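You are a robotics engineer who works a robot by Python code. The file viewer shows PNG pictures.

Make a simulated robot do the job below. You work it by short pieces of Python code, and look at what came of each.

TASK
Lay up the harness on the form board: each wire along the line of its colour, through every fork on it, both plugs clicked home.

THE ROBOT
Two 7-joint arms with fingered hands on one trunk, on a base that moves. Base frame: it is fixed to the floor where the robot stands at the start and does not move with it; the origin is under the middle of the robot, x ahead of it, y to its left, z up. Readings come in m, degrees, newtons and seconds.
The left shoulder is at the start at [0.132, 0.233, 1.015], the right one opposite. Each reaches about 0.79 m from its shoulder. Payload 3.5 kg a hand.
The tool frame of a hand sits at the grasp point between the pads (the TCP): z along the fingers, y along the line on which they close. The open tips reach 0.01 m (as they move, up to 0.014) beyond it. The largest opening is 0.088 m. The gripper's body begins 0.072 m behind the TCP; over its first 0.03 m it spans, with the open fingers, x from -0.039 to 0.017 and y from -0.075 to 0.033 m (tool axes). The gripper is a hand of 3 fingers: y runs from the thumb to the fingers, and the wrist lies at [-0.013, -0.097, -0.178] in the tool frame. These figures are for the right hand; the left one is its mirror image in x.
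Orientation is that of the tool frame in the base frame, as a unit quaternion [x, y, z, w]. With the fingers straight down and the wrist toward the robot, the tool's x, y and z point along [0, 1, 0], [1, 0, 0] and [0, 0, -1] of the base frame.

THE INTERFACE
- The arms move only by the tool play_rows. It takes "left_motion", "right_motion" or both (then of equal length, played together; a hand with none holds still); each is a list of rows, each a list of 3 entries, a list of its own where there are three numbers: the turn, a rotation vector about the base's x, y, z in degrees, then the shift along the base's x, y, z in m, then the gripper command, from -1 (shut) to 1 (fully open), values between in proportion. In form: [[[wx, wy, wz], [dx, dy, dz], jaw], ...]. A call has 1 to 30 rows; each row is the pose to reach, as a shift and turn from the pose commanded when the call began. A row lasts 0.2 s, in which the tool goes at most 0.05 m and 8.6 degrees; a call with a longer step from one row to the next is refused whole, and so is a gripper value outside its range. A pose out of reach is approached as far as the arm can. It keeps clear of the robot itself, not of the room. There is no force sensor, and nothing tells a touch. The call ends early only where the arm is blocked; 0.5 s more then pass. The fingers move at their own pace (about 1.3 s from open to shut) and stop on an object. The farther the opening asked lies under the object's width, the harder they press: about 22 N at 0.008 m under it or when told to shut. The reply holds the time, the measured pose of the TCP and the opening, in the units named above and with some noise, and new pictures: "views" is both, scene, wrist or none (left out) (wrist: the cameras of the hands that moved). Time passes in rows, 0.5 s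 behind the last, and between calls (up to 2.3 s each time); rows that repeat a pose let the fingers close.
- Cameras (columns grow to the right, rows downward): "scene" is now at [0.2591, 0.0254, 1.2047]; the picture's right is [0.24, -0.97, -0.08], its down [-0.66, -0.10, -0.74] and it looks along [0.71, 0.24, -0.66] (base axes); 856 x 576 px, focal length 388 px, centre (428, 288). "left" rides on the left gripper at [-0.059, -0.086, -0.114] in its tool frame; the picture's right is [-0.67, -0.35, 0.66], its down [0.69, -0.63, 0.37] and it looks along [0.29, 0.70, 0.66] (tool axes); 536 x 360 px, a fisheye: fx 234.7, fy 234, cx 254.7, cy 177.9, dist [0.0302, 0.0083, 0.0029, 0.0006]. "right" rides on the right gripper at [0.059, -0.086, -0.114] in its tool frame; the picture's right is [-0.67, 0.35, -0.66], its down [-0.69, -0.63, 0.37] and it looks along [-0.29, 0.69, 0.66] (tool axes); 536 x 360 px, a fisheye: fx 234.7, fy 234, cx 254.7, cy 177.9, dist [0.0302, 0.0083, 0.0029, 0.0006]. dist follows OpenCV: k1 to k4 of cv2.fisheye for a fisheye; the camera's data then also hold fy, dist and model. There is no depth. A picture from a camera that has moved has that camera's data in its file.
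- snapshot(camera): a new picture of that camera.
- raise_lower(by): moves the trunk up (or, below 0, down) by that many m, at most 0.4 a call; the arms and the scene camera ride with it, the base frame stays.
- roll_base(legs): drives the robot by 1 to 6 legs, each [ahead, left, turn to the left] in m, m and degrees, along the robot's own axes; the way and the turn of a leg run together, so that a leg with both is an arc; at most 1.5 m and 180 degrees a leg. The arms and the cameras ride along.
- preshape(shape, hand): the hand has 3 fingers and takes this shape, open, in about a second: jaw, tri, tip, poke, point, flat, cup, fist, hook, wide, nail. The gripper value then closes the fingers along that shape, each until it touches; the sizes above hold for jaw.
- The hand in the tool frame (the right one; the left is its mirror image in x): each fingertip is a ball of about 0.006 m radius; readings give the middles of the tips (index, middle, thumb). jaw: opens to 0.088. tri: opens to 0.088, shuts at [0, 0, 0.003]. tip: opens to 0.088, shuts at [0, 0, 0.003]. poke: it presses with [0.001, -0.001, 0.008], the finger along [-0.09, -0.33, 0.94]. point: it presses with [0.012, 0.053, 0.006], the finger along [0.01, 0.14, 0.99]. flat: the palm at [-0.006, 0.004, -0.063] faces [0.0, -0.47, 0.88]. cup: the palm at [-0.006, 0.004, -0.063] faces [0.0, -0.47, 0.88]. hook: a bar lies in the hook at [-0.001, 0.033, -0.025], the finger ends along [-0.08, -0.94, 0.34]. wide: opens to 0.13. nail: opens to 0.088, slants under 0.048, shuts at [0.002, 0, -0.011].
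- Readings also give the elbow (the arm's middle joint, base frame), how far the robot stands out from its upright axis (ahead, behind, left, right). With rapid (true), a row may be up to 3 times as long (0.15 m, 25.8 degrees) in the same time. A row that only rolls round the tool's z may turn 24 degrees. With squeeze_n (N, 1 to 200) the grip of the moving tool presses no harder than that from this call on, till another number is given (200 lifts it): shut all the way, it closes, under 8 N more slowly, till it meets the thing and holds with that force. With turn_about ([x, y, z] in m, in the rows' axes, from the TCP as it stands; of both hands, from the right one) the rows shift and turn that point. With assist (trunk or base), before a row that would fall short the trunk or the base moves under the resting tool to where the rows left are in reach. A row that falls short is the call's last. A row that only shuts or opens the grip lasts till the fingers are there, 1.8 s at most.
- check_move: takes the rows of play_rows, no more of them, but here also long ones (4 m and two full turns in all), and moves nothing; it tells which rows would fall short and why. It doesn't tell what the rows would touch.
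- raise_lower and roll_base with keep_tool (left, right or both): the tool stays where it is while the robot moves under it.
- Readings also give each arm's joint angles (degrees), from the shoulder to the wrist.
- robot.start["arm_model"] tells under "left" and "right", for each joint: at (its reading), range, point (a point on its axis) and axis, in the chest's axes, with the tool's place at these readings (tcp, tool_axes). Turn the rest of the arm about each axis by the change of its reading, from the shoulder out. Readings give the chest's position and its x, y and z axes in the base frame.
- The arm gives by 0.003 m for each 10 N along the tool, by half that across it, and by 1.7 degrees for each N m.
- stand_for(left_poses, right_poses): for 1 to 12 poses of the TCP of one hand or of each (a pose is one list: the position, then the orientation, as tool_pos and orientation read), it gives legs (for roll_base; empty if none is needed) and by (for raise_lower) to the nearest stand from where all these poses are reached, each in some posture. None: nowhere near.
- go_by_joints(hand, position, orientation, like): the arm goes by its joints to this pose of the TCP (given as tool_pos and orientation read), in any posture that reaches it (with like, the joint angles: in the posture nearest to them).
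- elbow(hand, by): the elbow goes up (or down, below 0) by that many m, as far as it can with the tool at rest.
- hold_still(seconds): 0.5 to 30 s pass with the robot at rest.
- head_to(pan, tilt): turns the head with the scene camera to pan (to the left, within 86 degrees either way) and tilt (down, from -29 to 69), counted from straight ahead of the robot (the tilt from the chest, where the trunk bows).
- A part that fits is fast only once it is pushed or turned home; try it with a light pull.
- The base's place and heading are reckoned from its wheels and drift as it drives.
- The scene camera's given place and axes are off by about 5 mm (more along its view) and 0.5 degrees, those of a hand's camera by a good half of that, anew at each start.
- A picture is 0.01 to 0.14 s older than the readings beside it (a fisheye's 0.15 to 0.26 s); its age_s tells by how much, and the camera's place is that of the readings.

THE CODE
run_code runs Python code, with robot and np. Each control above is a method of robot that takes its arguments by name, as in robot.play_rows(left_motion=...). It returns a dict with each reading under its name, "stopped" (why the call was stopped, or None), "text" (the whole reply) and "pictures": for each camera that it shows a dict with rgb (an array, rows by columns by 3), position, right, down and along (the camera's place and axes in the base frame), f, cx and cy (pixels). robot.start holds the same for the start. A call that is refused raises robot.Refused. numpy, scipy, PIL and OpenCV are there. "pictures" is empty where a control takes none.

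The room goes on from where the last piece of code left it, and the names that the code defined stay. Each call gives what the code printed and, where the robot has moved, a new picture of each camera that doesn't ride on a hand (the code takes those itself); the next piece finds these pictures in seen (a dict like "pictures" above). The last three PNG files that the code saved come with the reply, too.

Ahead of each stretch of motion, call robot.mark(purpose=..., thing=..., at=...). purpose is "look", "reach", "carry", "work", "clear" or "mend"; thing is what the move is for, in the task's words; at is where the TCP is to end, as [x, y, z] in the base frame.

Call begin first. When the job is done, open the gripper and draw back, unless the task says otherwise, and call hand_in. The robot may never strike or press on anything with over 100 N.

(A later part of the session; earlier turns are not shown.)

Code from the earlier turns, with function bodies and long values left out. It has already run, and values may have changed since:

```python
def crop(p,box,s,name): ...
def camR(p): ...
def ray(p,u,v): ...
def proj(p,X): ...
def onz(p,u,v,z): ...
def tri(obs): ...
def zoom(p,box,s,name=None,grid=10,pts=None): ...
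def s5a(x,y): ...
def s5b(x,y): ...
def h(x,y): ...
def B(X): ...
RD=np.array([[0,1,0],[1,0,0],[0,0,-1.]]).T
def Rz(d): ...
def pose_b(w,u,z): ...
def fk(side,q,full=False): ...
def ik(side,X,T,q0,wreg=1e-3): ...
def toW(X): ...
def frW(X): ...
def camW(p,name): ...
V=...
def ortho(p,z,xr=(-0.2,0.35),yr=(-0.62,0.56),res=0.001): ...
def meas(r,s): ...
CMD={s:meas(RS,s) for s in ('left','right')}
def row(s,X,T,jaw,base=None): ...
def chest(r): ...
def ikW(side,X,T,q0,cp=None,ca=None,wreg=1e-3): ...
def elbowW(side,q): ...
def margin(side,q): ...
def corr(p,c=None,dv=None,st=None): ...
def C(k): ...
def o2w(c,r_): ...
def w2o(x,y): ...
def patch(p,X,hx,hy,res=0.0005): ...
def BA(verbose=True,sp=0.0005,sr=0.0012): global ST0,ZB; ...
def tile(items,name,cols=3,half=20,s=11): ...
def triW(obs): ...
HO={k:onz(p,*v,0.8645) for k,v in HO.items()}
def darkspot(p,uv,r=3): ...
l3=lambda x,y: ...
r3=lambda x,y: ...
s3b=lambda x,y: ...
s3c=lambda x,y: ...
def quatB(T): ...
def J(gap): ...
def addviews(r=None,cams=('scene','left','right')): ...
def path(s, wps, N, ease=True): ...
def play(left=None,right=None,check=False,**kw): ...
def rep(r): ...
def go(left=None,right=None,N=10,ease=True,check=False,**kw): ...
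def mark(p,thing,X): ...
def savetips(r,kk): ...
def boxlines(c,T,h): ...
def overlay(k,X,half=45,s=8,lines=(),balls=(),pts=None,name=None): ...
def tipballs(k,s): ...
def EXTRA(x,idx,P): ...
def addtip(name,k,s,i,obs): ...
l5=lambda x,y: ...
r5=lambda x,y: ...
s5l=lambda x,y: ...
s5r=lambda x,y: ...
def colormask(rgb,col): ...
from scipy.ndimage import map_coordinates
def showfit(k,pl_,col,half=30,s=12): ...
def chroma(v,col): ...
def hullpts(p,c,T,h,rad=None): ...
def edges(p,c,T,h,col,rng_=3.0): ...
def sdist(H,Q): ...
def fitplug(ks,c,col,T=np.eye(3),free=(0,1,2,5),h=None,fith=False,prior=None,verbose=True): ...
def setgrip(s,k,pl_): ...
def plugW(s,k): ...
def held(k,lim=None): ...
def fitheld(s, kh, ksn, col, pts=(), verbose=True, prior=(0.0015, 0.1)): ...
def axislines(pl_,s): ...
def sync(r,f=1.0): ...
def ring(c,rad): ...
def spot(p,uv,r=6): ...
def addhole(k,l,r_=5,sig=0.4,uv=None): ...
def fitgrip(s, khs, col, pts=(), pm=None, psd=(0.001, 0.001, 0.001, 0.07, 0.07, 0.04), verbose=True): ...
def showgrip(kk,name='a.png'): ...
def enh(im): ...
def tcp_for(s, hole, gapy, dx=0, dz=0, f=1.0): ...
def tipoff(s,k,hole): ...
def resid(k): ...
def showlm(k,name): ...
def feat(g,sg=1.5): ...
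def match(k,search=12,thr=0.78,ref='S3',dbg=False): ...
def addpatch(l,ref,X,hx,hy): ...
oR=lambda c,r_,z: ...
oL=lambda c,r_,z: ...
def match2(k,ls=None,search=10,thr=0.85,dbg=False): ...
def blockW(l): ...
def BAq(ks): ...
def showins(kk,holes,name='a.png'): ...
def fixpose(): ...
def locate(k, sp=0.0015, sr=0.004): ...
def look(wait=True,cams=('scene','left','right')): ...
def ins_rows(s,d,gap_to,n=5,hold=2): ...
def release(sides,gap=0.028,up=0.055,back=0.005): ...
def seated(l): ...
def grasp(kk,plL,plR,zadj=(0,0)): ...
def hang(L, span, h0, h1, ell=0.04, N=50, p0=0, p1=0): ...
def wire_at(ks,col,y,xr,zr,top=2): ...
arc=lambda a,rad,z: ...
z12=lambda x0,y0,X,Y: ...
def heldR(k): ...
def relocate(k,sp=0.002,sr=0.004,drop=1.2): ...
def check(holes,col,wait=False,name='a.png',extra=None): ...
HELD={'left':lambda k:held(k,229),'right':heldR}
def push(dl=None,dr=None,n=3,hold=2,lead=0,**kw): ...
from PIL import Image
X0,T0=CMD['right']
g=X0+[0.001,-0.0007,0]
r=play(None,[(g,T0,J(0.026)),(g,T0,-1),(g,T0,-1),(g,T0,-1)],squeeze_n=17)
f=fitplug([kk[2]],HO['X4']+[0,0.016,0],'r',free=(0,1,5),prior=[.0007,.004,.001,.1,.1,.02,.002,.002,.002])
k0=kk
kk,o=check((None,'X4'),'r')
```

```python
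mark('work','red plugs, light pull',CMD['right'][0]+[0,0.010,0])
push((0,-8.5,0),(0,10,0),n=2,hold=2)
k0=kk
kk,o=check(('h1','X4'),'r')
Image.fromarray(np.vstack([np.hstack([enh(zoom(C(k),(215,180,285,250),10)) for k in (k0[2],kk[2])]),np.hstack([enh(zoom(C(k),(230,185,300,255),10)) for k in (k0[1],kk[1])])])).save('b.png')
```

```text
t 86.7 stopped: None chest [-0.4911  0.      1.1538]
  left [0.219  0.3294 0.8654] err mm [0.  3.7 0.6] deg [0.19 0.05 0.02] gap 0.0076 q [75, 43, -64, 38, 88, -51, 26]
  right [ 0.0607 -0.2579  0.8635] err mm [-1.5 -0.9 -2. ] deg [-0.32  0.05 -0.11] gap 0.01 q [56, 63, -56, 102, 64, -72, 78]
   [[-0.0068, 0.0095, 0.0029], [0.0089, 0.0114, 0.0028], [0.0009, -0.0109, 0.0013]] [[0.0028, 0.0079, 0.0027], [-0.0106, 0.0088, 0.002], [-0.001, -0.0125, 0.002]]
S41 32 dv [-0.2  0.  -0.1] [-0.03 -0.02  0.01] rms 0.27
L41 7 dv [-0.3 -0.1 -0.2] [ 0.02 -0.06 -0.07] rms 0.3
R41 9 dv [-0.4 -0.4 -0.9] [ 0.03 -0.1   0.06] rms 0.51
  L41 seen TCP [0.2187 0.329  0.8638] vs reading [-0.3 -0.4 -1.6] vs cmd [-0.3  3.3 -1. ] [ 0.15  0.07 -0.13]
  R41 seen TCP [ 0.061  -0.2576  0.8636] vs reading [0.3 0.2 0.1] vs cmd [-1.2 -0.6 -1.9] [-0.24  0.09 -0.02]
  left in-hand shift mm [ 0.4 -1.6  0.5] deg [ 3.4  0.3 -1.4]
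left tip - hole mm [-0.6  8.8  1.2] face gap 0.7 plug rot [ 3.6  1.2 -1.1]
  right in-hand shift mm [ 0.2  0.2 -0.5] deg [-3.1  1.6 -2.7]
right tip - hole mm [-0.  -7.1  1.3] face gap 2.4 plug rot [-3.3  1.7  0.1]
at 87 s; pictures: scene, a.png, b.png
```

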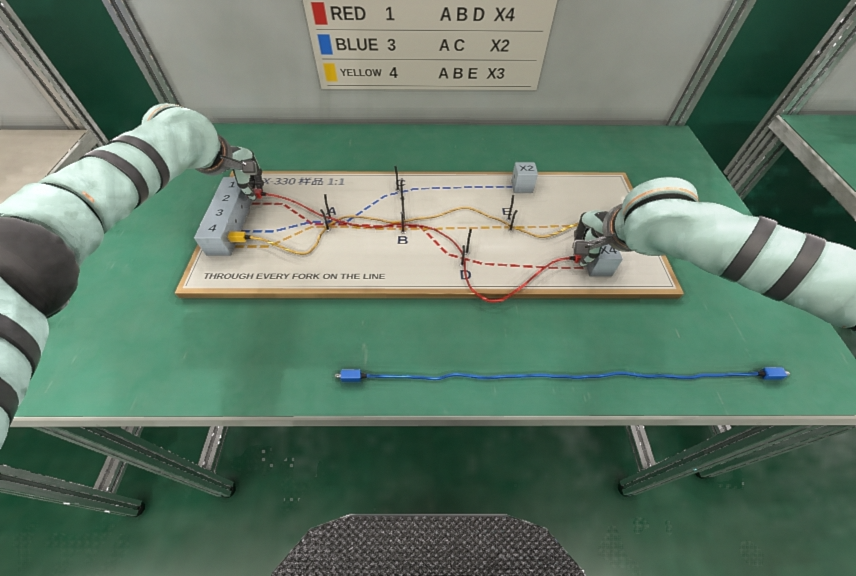

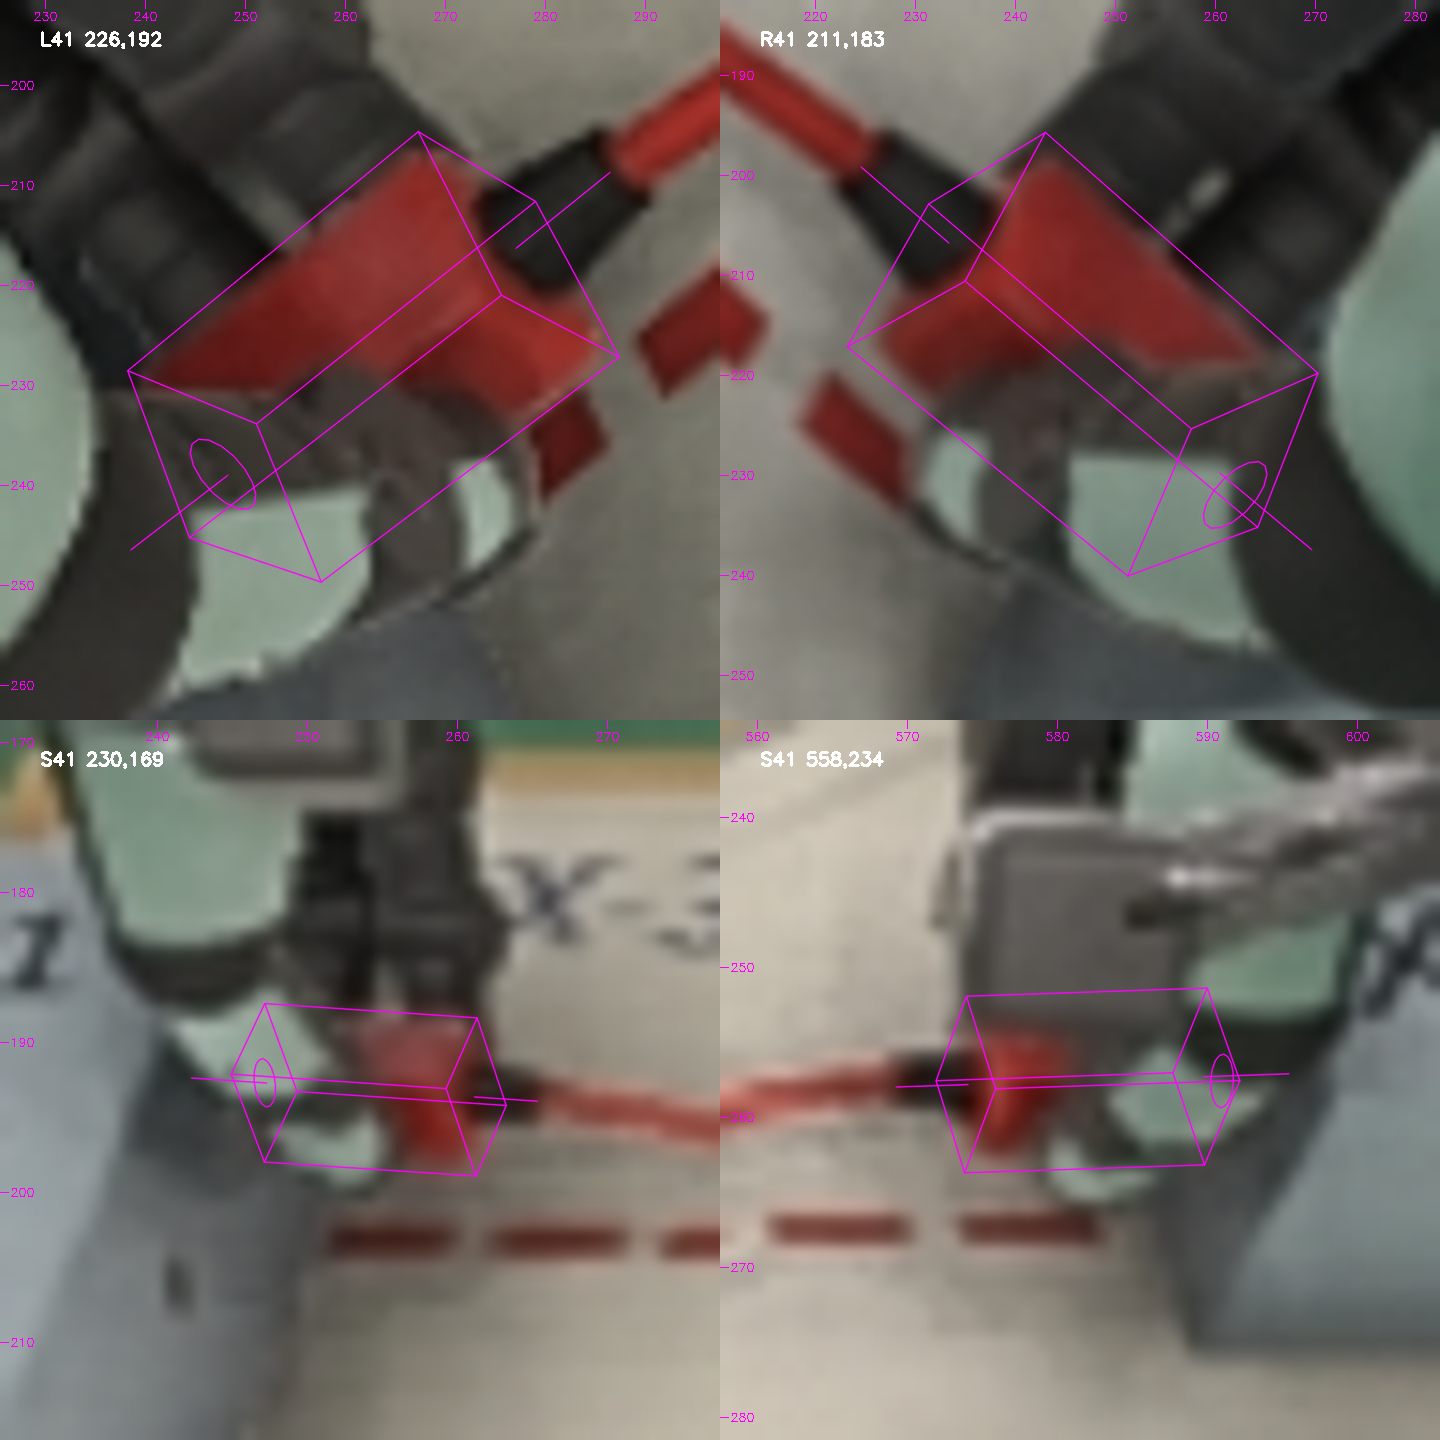

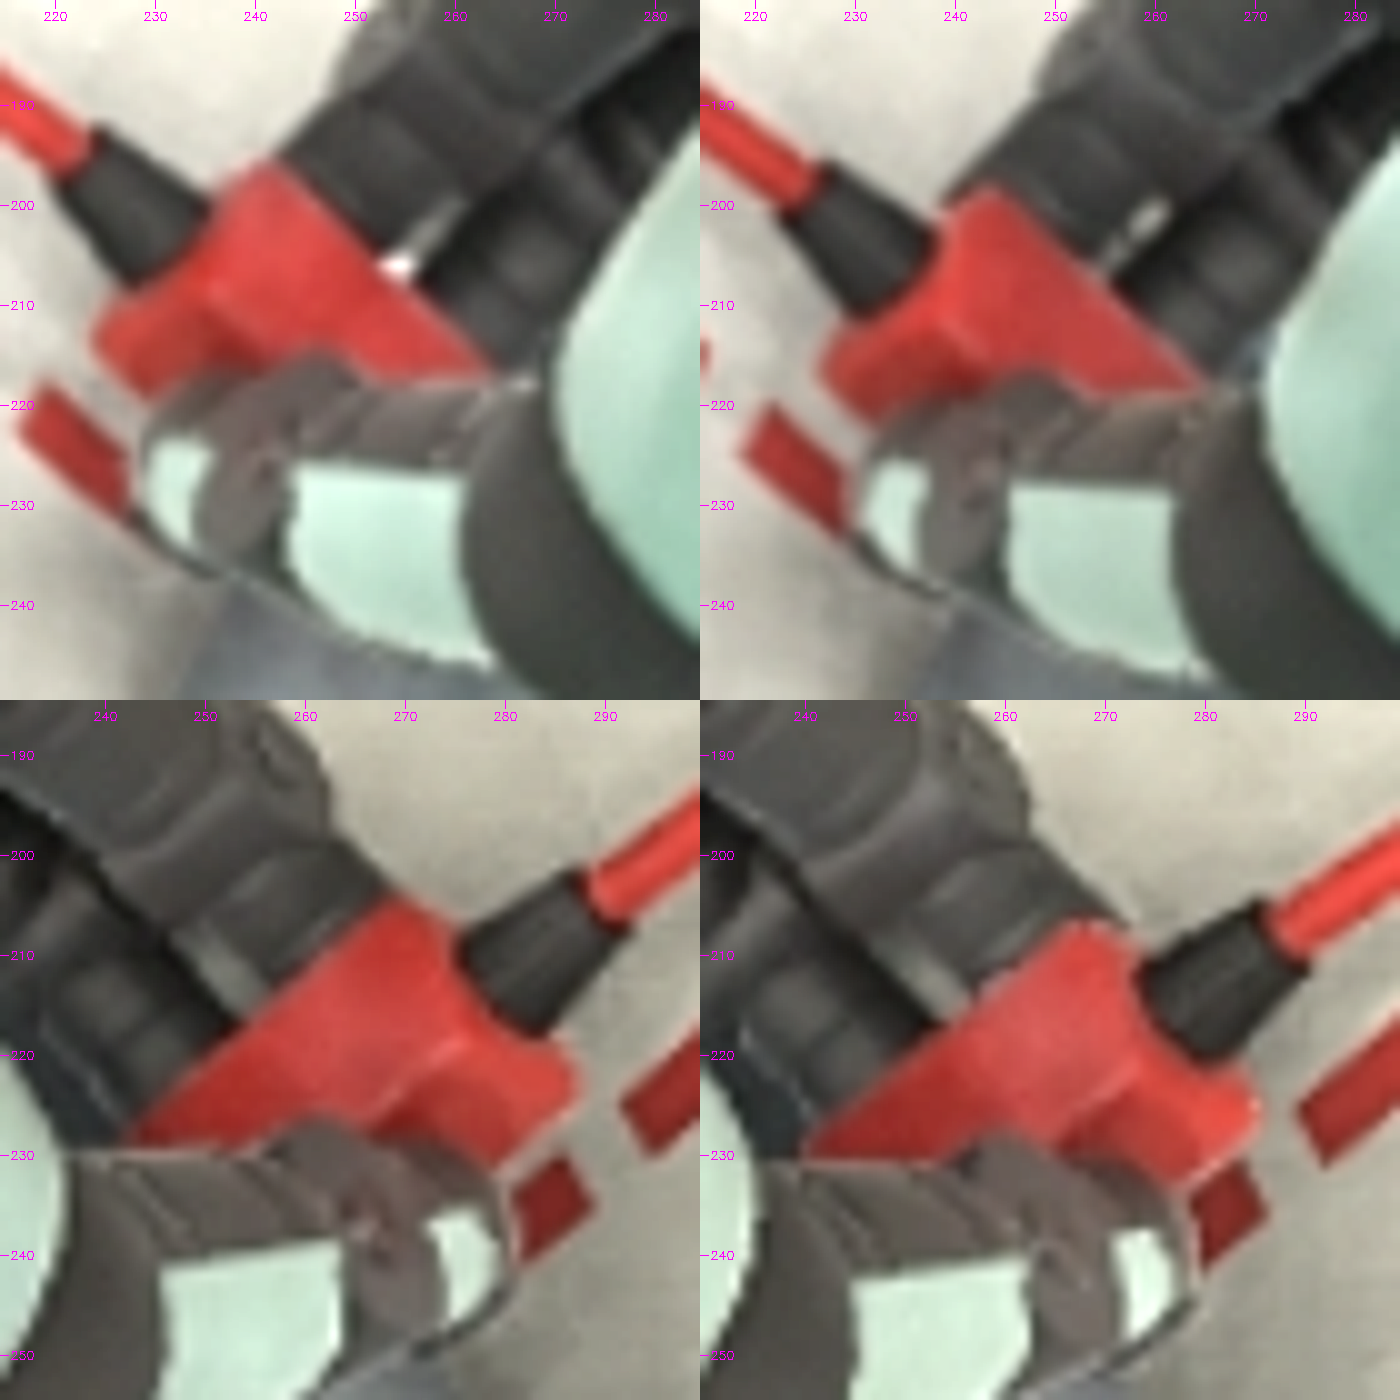

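```python
push((0,-2,0),(0,4.5,0),n=1,hold=2)
k1=kk
kk,o=check(('h1','X4'),'r')
Image.fromarray(np.hstack([enh(zoom(C(k),(555,235,605,285),12)) for k in ('S38','S40',kk[0])])).save('b.png')
```

```text
t 87.5 stopped: None chest [-0.4914 -0.0001  1.1537]
  left [0.2191 0.3289 0.8655] err mm [0.2 5.1 0.7] deg [0.19 0.05 0.02] gap 0.0076 q [75, 43, -64, 38, 88, -51, 26]
  right [ 0.0603 -0.2547  0.8642] err mm [-1.9 -2.2 -1.3] deg [-0.41 -0.02 -0.11] gap 0.0099 q [56, 63, -56, 102, 64, -73, 78]
   [[-0.0068, 0.0095, 0.0029], [0.0089, 0.0114, 0.0028], [0.0009, -0.0109, 0.0013]] [[0.0028, 0.0079, 0.0027], [-0.0106, 0.0088, 0.002], [-0.0028, -0.0126, 0.0026]]
S42 32 dv [-0.2 -0.1  0. ] [-0.02 -0.02  0.01] rms 0.29
L42 7 dv [ 1.6  0.9 -0.1] [ 0.03 -0.11  0.01] rms 0.29
R42 9 dv [ 0.1 -0.1 -1.1] [ 0.01 -0.01  0.04] rms 0.4
  L42 seen TCP [0.2188 0.3283 0.8638] vs reading [-0.3 -0.5 -1.7] vs cmd [-0.1  4.6 -1. ] [ 0.23  0.09 -0.02]
  R42 seen TCP [ 0.0611 -0.2551  0.8632] vs reading [ 0.8 -0.4 -1. ] vs cmd [-1.1 -2.6 -2.3] [-0.33  0.08 -0.06]
  left in-hand shift mm [ 0.5 -0.8  0.2] deg [ 2.8  0.3 -2.6]
left tip - hole mm [-0.   8.8  0.7] face gap 0.7 plug rot [ 3.   1.3 -2.2]
  right in-hand shift mm [-0.3 -2.5 -0.1] deg [ 0.2 -0.2  0.6]
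right tip - hole mm [ 0.9 -7.3  0.1] face gap 2.2 plug rot [-0.2 -0.3  3.3]
at 88 s; pictures: scene, a.png, b.png
```

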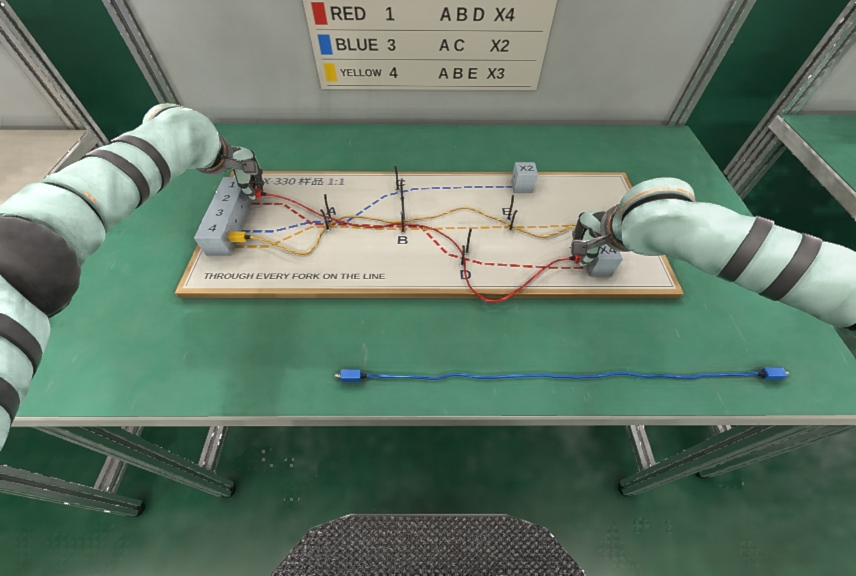

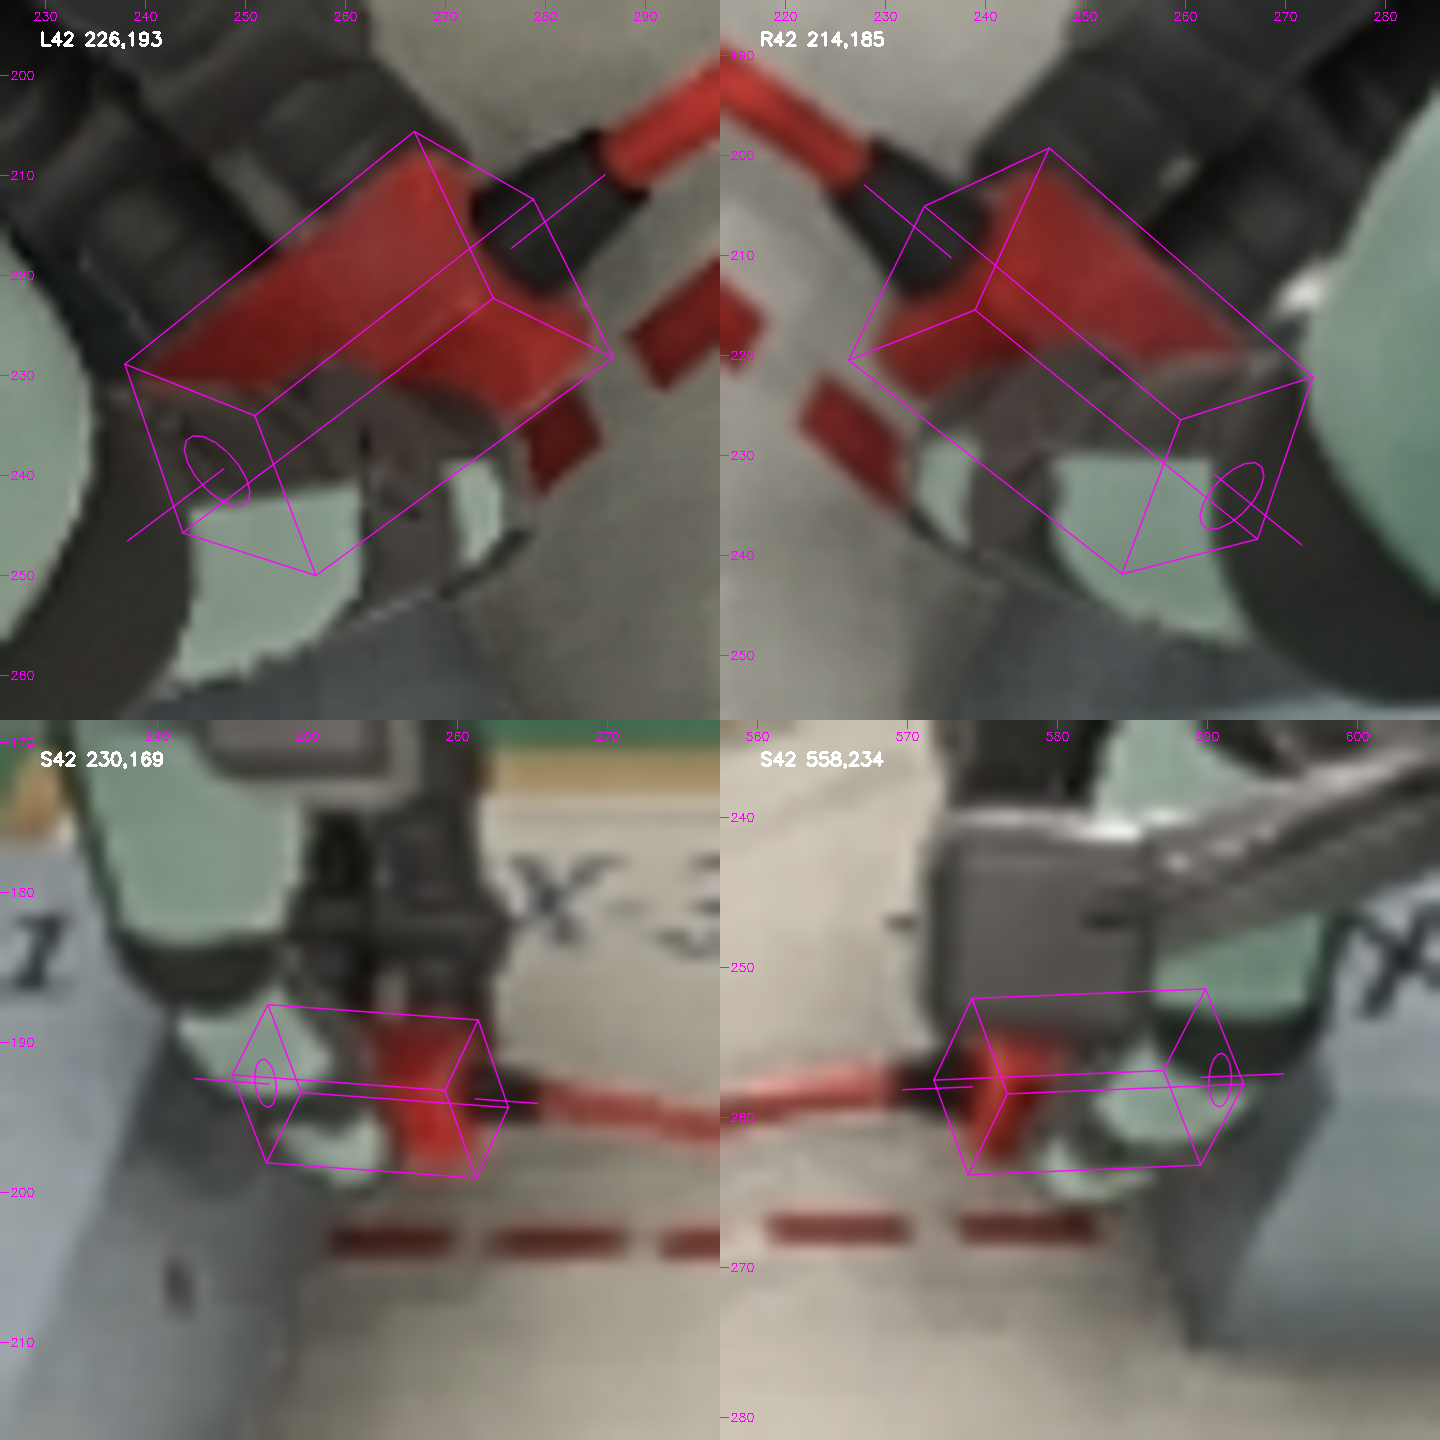

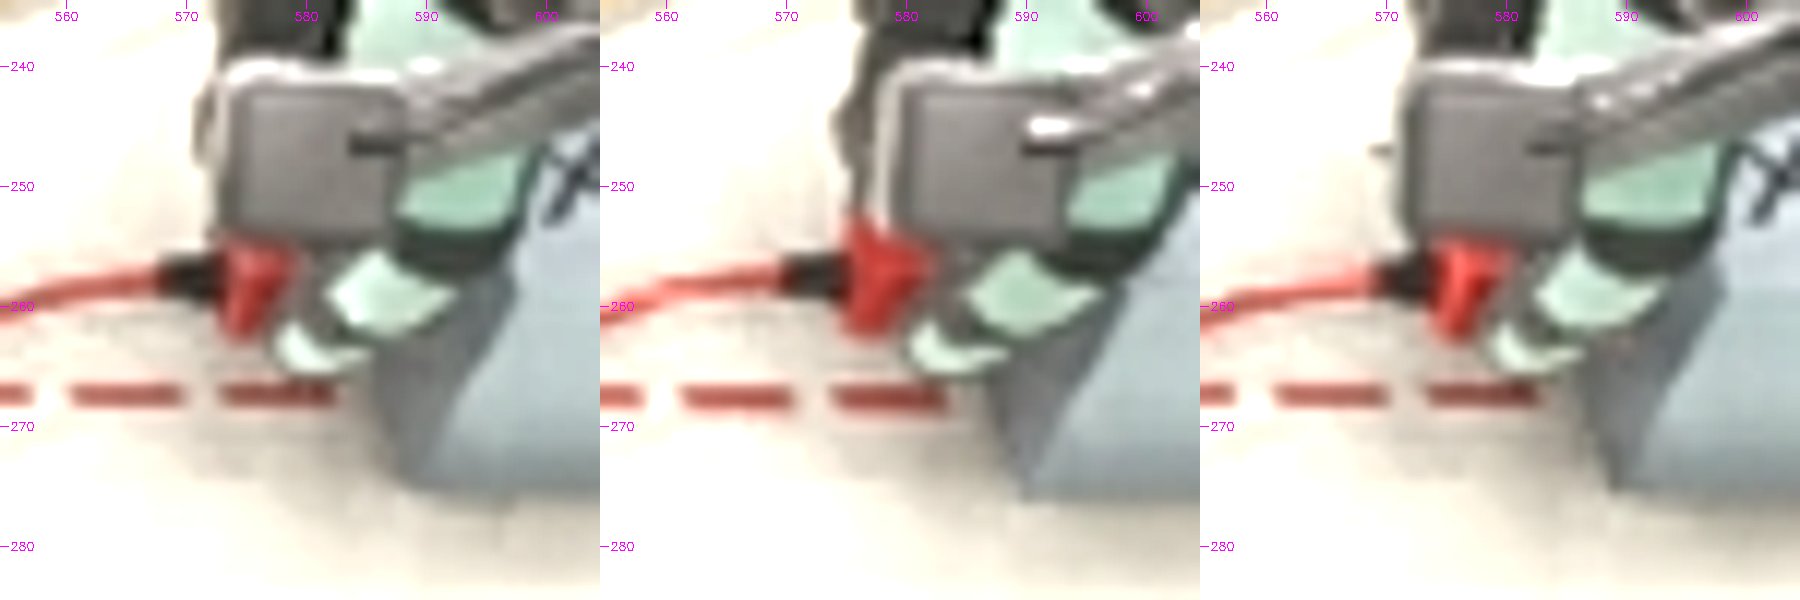

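```python
mark('clear','red plugs',CMD['right'][0]+[0,0,0.055])
P={}
for s,pr in (('left',0.006),('right',0.008)):
    sg=1 if s=='left' else -1; X0,T0=CMD[s]; Xn=X0+[0,sg*0.003,0]
    P[s]=[(X0+[0,sg*pr,0],T0,-1),(Xn,T0,-1),(Xn,T0,J(0.028))]+[(Xn+[0,-sg*0.008*t,0.055*t],T0,J(0.028+0.006*t*t)) for t in (0.12,0.4,0.75,1.0,1.0,1.0)]
r=play(P['left'],P['right'])
kk=look(False)
for k,l,s in ((kk[1],'h1',1),(kk[2],'X4',-1)):
    V[k]['pin']=s
    f=fitplug([k],seated(l)[0],'r',free=(0,1,5)); print(l,'gap',np.round((seated(l)[0]-f[0])*1000*s,1))
V[kk[0]]['pin']=0
ims=[np.vstack([enh(overlay(k,seated(l)[0],36,10,boxlines(*seated(l)))),enh(overlay(kk[0],seated(l)[0],24,15,boxlines(*seated(l))))]) for k,l in ((kk[1],'h1'),(kk[2],'X4'))]
Image.fromarray(np.hstack(ims)).save('a.png')
ims=[np.vstack([enh(overlay(k,seated(l)[0],36,10)),enh(overlay(kk[0],seated(l)[0],24,15))]) for k,l in ((kk[1],'h1'),(kk[2],'X4'))]
Image.fromarray(np.hstack(ims)).save('b.png')
```

```text
t 91.0 stopped: None chest [-0.4906  0.0006  1.1526]
  left [0.2167 0.3203 0.9199] err mm [-2.3  1.6  0.1] deg [ 0.12  0.14 -0.14] gap 0.0332 q [80, 49, -67, 47, 91, -57, 34]
  right [ 0.0621 -0.2475  0.9168] err mm [-0.1 -0.  -3.7] deg [-0.16  0.03  0.21] gap 0.0342 q [62, 65, -54, 105, 72, -80, 80]
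S43 33 dv [ 0.2 -0.3  0.3] [-0.    0.03  0.01] rms 0.23
L43 9 dv [ 0.1  0.3 -0.9] [-0.   -0.06  0.09] rms 0.23
R43 11 dv [0.8 1.5 0.1] [ 0.09 -0.   -0.01] rms 0.23
  L43 seen TCP [0.2175 0.3206 0.9194] vs reading [ 0.8  0.3 -0.5] vs cmd [-1.5  1.9 -0.4] [ 0.03  0.02 -0.15]
  R43 seen TCP [ 0.0619 -0.2461  0.9182] vs reading [-0.3  1.4  1.4] vs cmd [-0.3  1.4 -2.3] [-0.07  0.06  0.17]
['L43'] [73] c [0.2187 0.3316 0.8605] rot [ 0.   0.  -3.9] h [0.007  0.0133 0.007 ] rms 0.19
h1 gap [1.1 0.4 0. ]
['R43'] [66] c [ 0.0598 -0.2619  0.8604] rot [0.  0.  1.5] h [0.007  0.0133 0.007 ] rms 0.28
X4 gap [-0.7  1.1 -0. ]
at 91 s; pictures: scene, a.png, b.png
```

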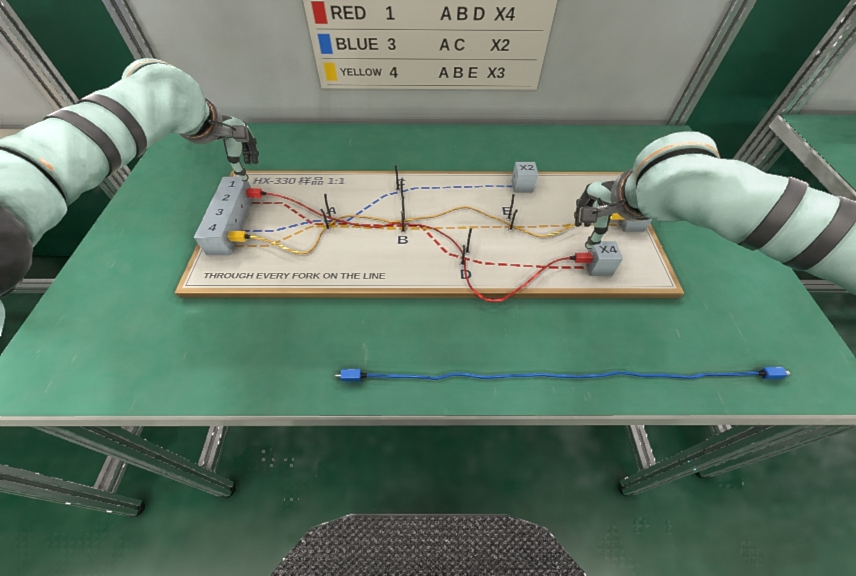

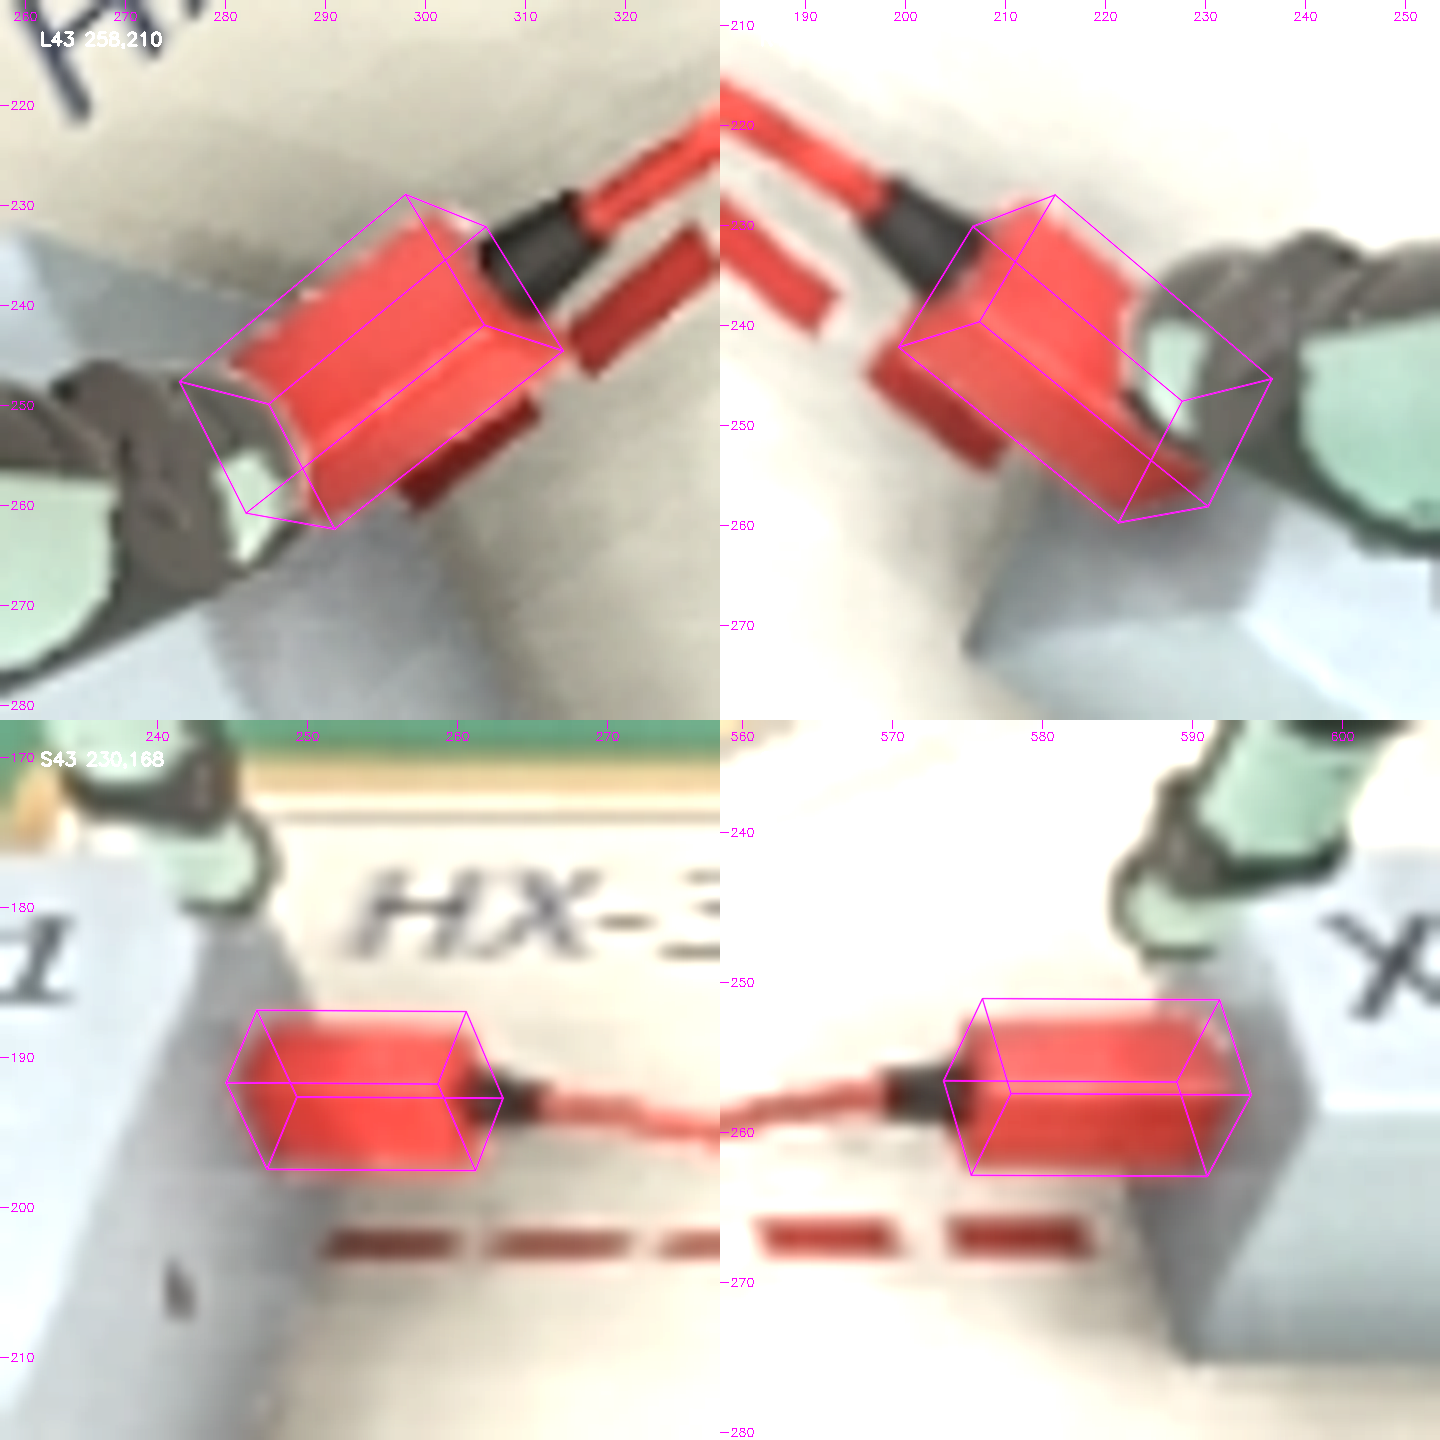

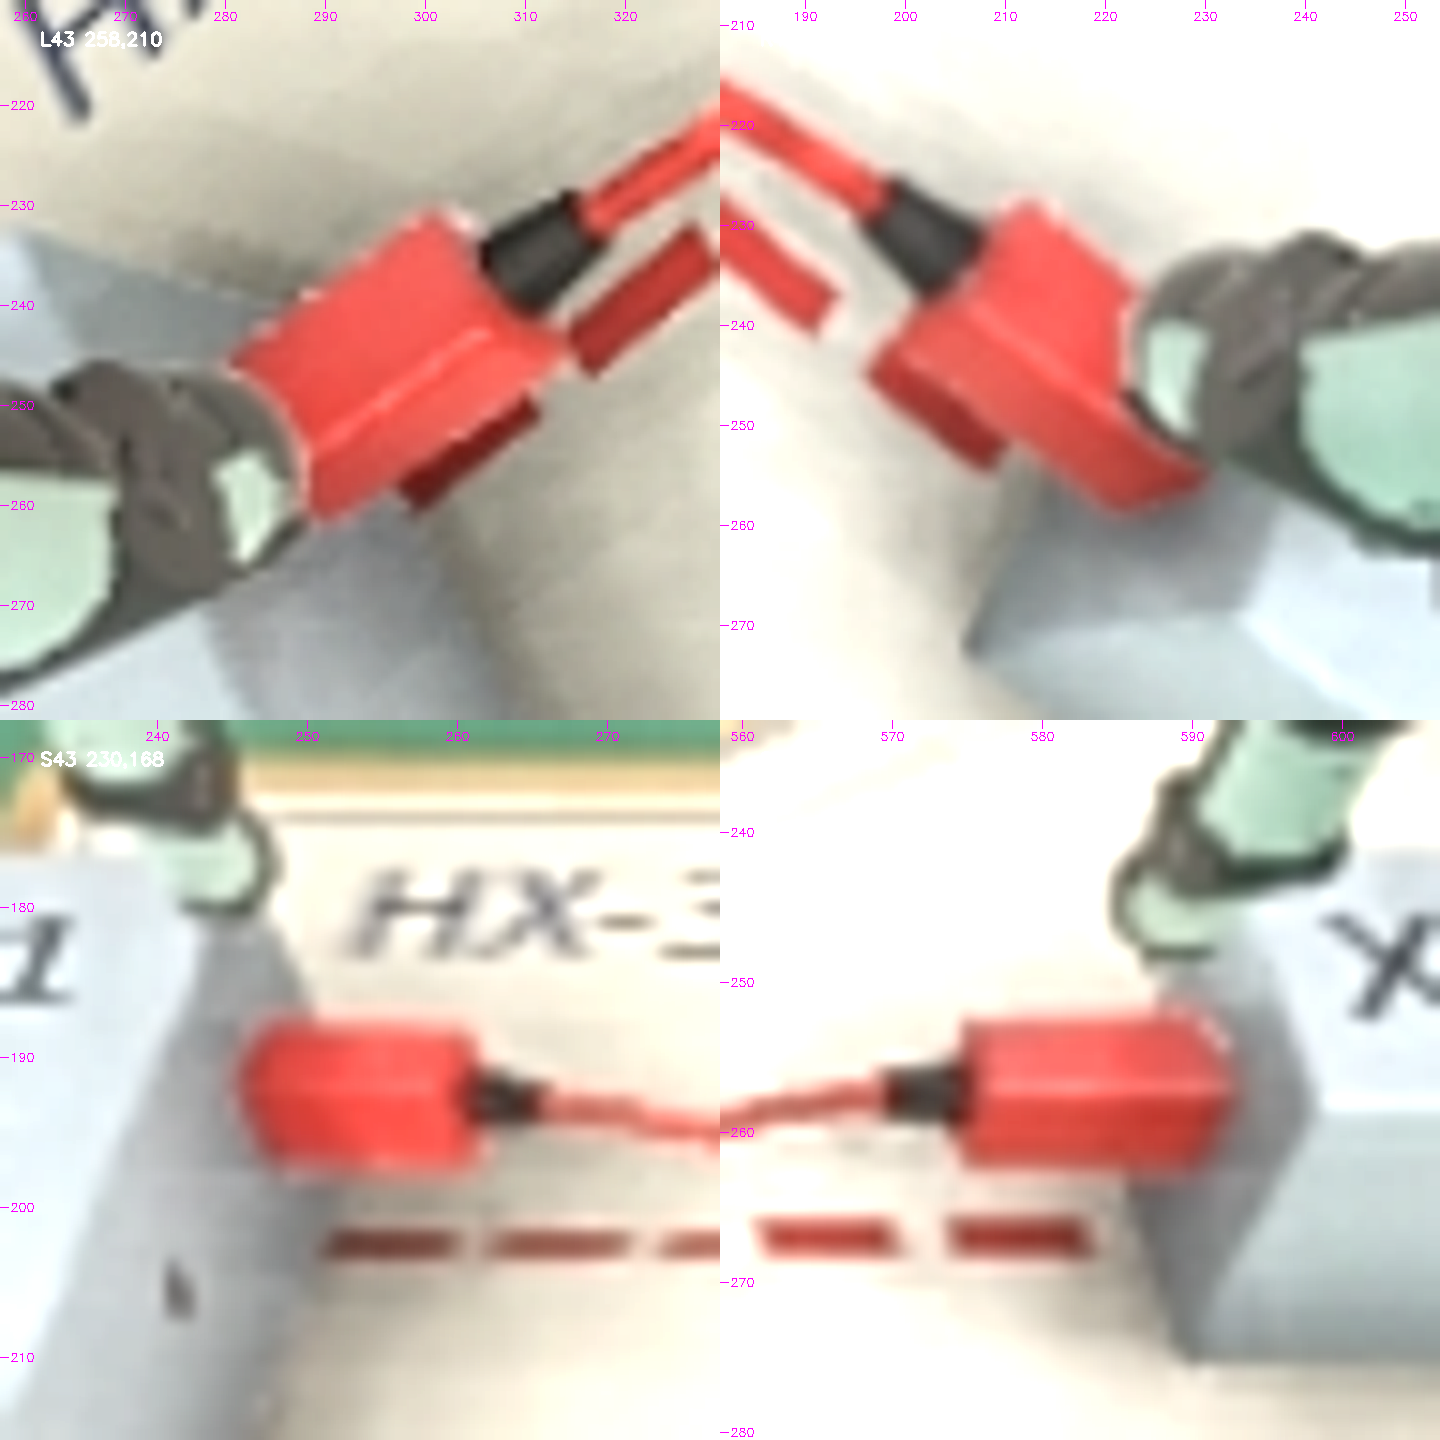

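```python
bL=np.array([-0.1365,0.111,0.827]); bR=np.array([-0.131,-0.508,0.827])
k=kk[0]
V[k]['pin']=1; fl=fitplug([k],bL,'b',free=(0,1,5)); V[k]['pin']=-1; fr_=fitplug([k],bR,'b',free=(0,1,5))
Image.fromarray(np.hstack([enh(showfit(k,fl,'b',24,15)),enh(showfit(k,fr_,'b',24,15))])).save('a.png')
hl=bL+[0.002,-0.0055,0.052]; hr=bR+[0.002,0.0035,0.054]
Lw=[((0.10,0.25,0.935),RD,J(0.036)),((-0.07,0.145,0.92),RD,None),(hl,RD,None)]
Rw=[((0.0,-0.32,0.93),RD,J(0.036)),((-0.09,-0.45,0.915),RD,None),(hr,RD,None)]
PLr=path('left',Lw,14); PRr=path('right',Rw,14)
print(max(np.linalg.norm(a[0]-b[0]) for a,b in zip(PLr[1:],PLr)))
play(PLr,PRr,check=True)
```

```text
['S43'] [73] c [-0.1357  0.1108  0.827 ] rot [ 0.   0.  -6.3] h [0.007  0.0133 0.007 ] rms 1.18
['S43'] [81] c [-0.1304 -0.506   0.827 ] rot [0.  0.  8.8] h [0.007  0.0133 0.007 ] rms 0.85
0.04077698288128361
['every row is in reach']
at 91 s; pictures: scene, a.png
```

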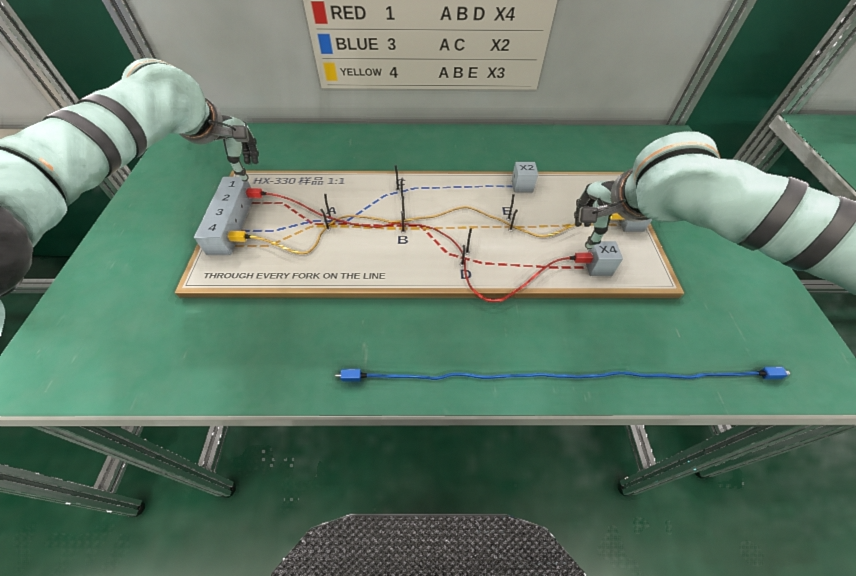

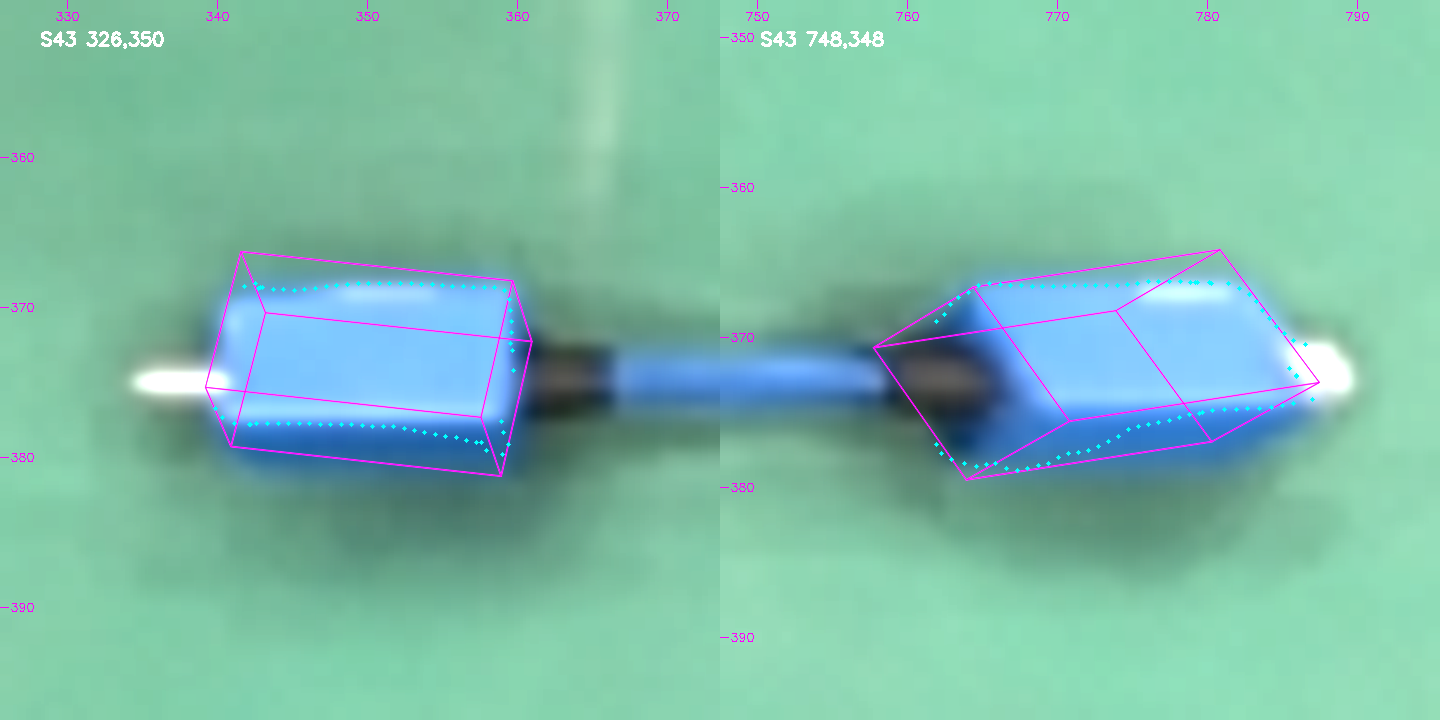

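```python
_edges_old=edges
def edges(p,c,T,h,col,rng_=3.0):
    if col!='b': return _edges_old(p,c,T,h,col,rng_)
    H=hullpts(p,c,T,h); f=p['rgb'].astype(np.float32); out=[]; cen=H.mean(0)
    sgn=p.get('pin',0)
    boot=np.array([c+T@[0,-sgn*(h[1]+t),0] for t in np.linspace(0,0.008,5)]); buv=proj(p,boot); br=0.0042*p['f']/np.linalg.norm(boot[0]-p['position'])
    pin=np.array([c+T@[0,sgn*(h[1]+t),0] for t in np.linspace(0,0.010,5)]); puv=proj(p,pin)
    Hc=np.vstack([H,H[:1]]); cum=np.r_[0,np.cumsum(np.linalg.norm(np.diff(Hc,axis=0),axis=1))]
    for s in np.arange(0,cum[-1],0.7):
        i=np.searchsorted(cum,s,side='right')-1; t=(Hc[i+1]-Hc[i])/(cum[i+1]-cum[i]); q=Hc[i]+t*(s-cum[i]); nn=np.array([t[1],-t[0]]); nn*=np.sign(nn@(q-cen))
        if sgn and np.linalg.norm(buv-q,axis=1).min()<br+1: continue
        if sgn and 'ok' not in p and np.linalg.norm(puv-q,axis=1).min()<br*0.6+1: continue
        if 'ok' in p and not p['ok'](q,nn): continue
        d=np.arange(-rng_-1,rng_+1.01,0.25); pts=q+d[:,None]*nn
        cs=np.stack([map_coordinates(f[...,j],[pts[:,1],pts[:,0]],order=1) for j in range(3)],-1)
        ci=cs[:4].mean(0); co=cs[-4:].mean(0)
        if colormask(ci,col)<0.6 or colormask(co,col)>0.3: continue
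        if 'ok' not in p and co.mean()<35: continue
        if co[1]>1.25*co[0] and co[1]>co[2]:   # green bench: share of background
            m=(cs[:,2]-cs[:,1])/(cs.sum(1)+20); mi=m[:4].mean(); mo=m[-4:].mean(); al=(m-mo)/(mi-mo)
        else:
            w=ci-co; al=(cs-co)@w/(w@w)
        j=np.where((al[:-1]>=0.5)&(al[1:]<0.5))[0]
        if len(j)!=1: continue
        j=j[0]; dd=d[j]+0.25*(al[j]-0.5)/(al[j]-al[j+1]); out.append((*(q+dd*nn),*nn))
    return np.array(out).reshape(-1,4)
k=kk[0]
V[k]['pin']=1; fl=fitplug([k],bL,'b',free=(0,1,5)); a=enh(showfit(k,fl,'b',24,15)); V[k]['pin']=-1; fr_=fitplug([k],bR,'b',free=(0,1,5))
Image.fromarray(np.hstack([a,enh(showfit(k,fr_,'b',24,15))])).save('a.png')
```

```text
['S43'] [66] c [-0.137  0.111  0.827] rot [0.  0.  0.7] h [0.007  0.0133 0.007 ] rms 0.39
['S43'] [77] c [-0.1315 -0.5069  0.827 ] rot [ 0.   0.  -1.1] h [0.007  0.0133 0.007 ] rms 0.21
at 91 s; pictures: a.png
```

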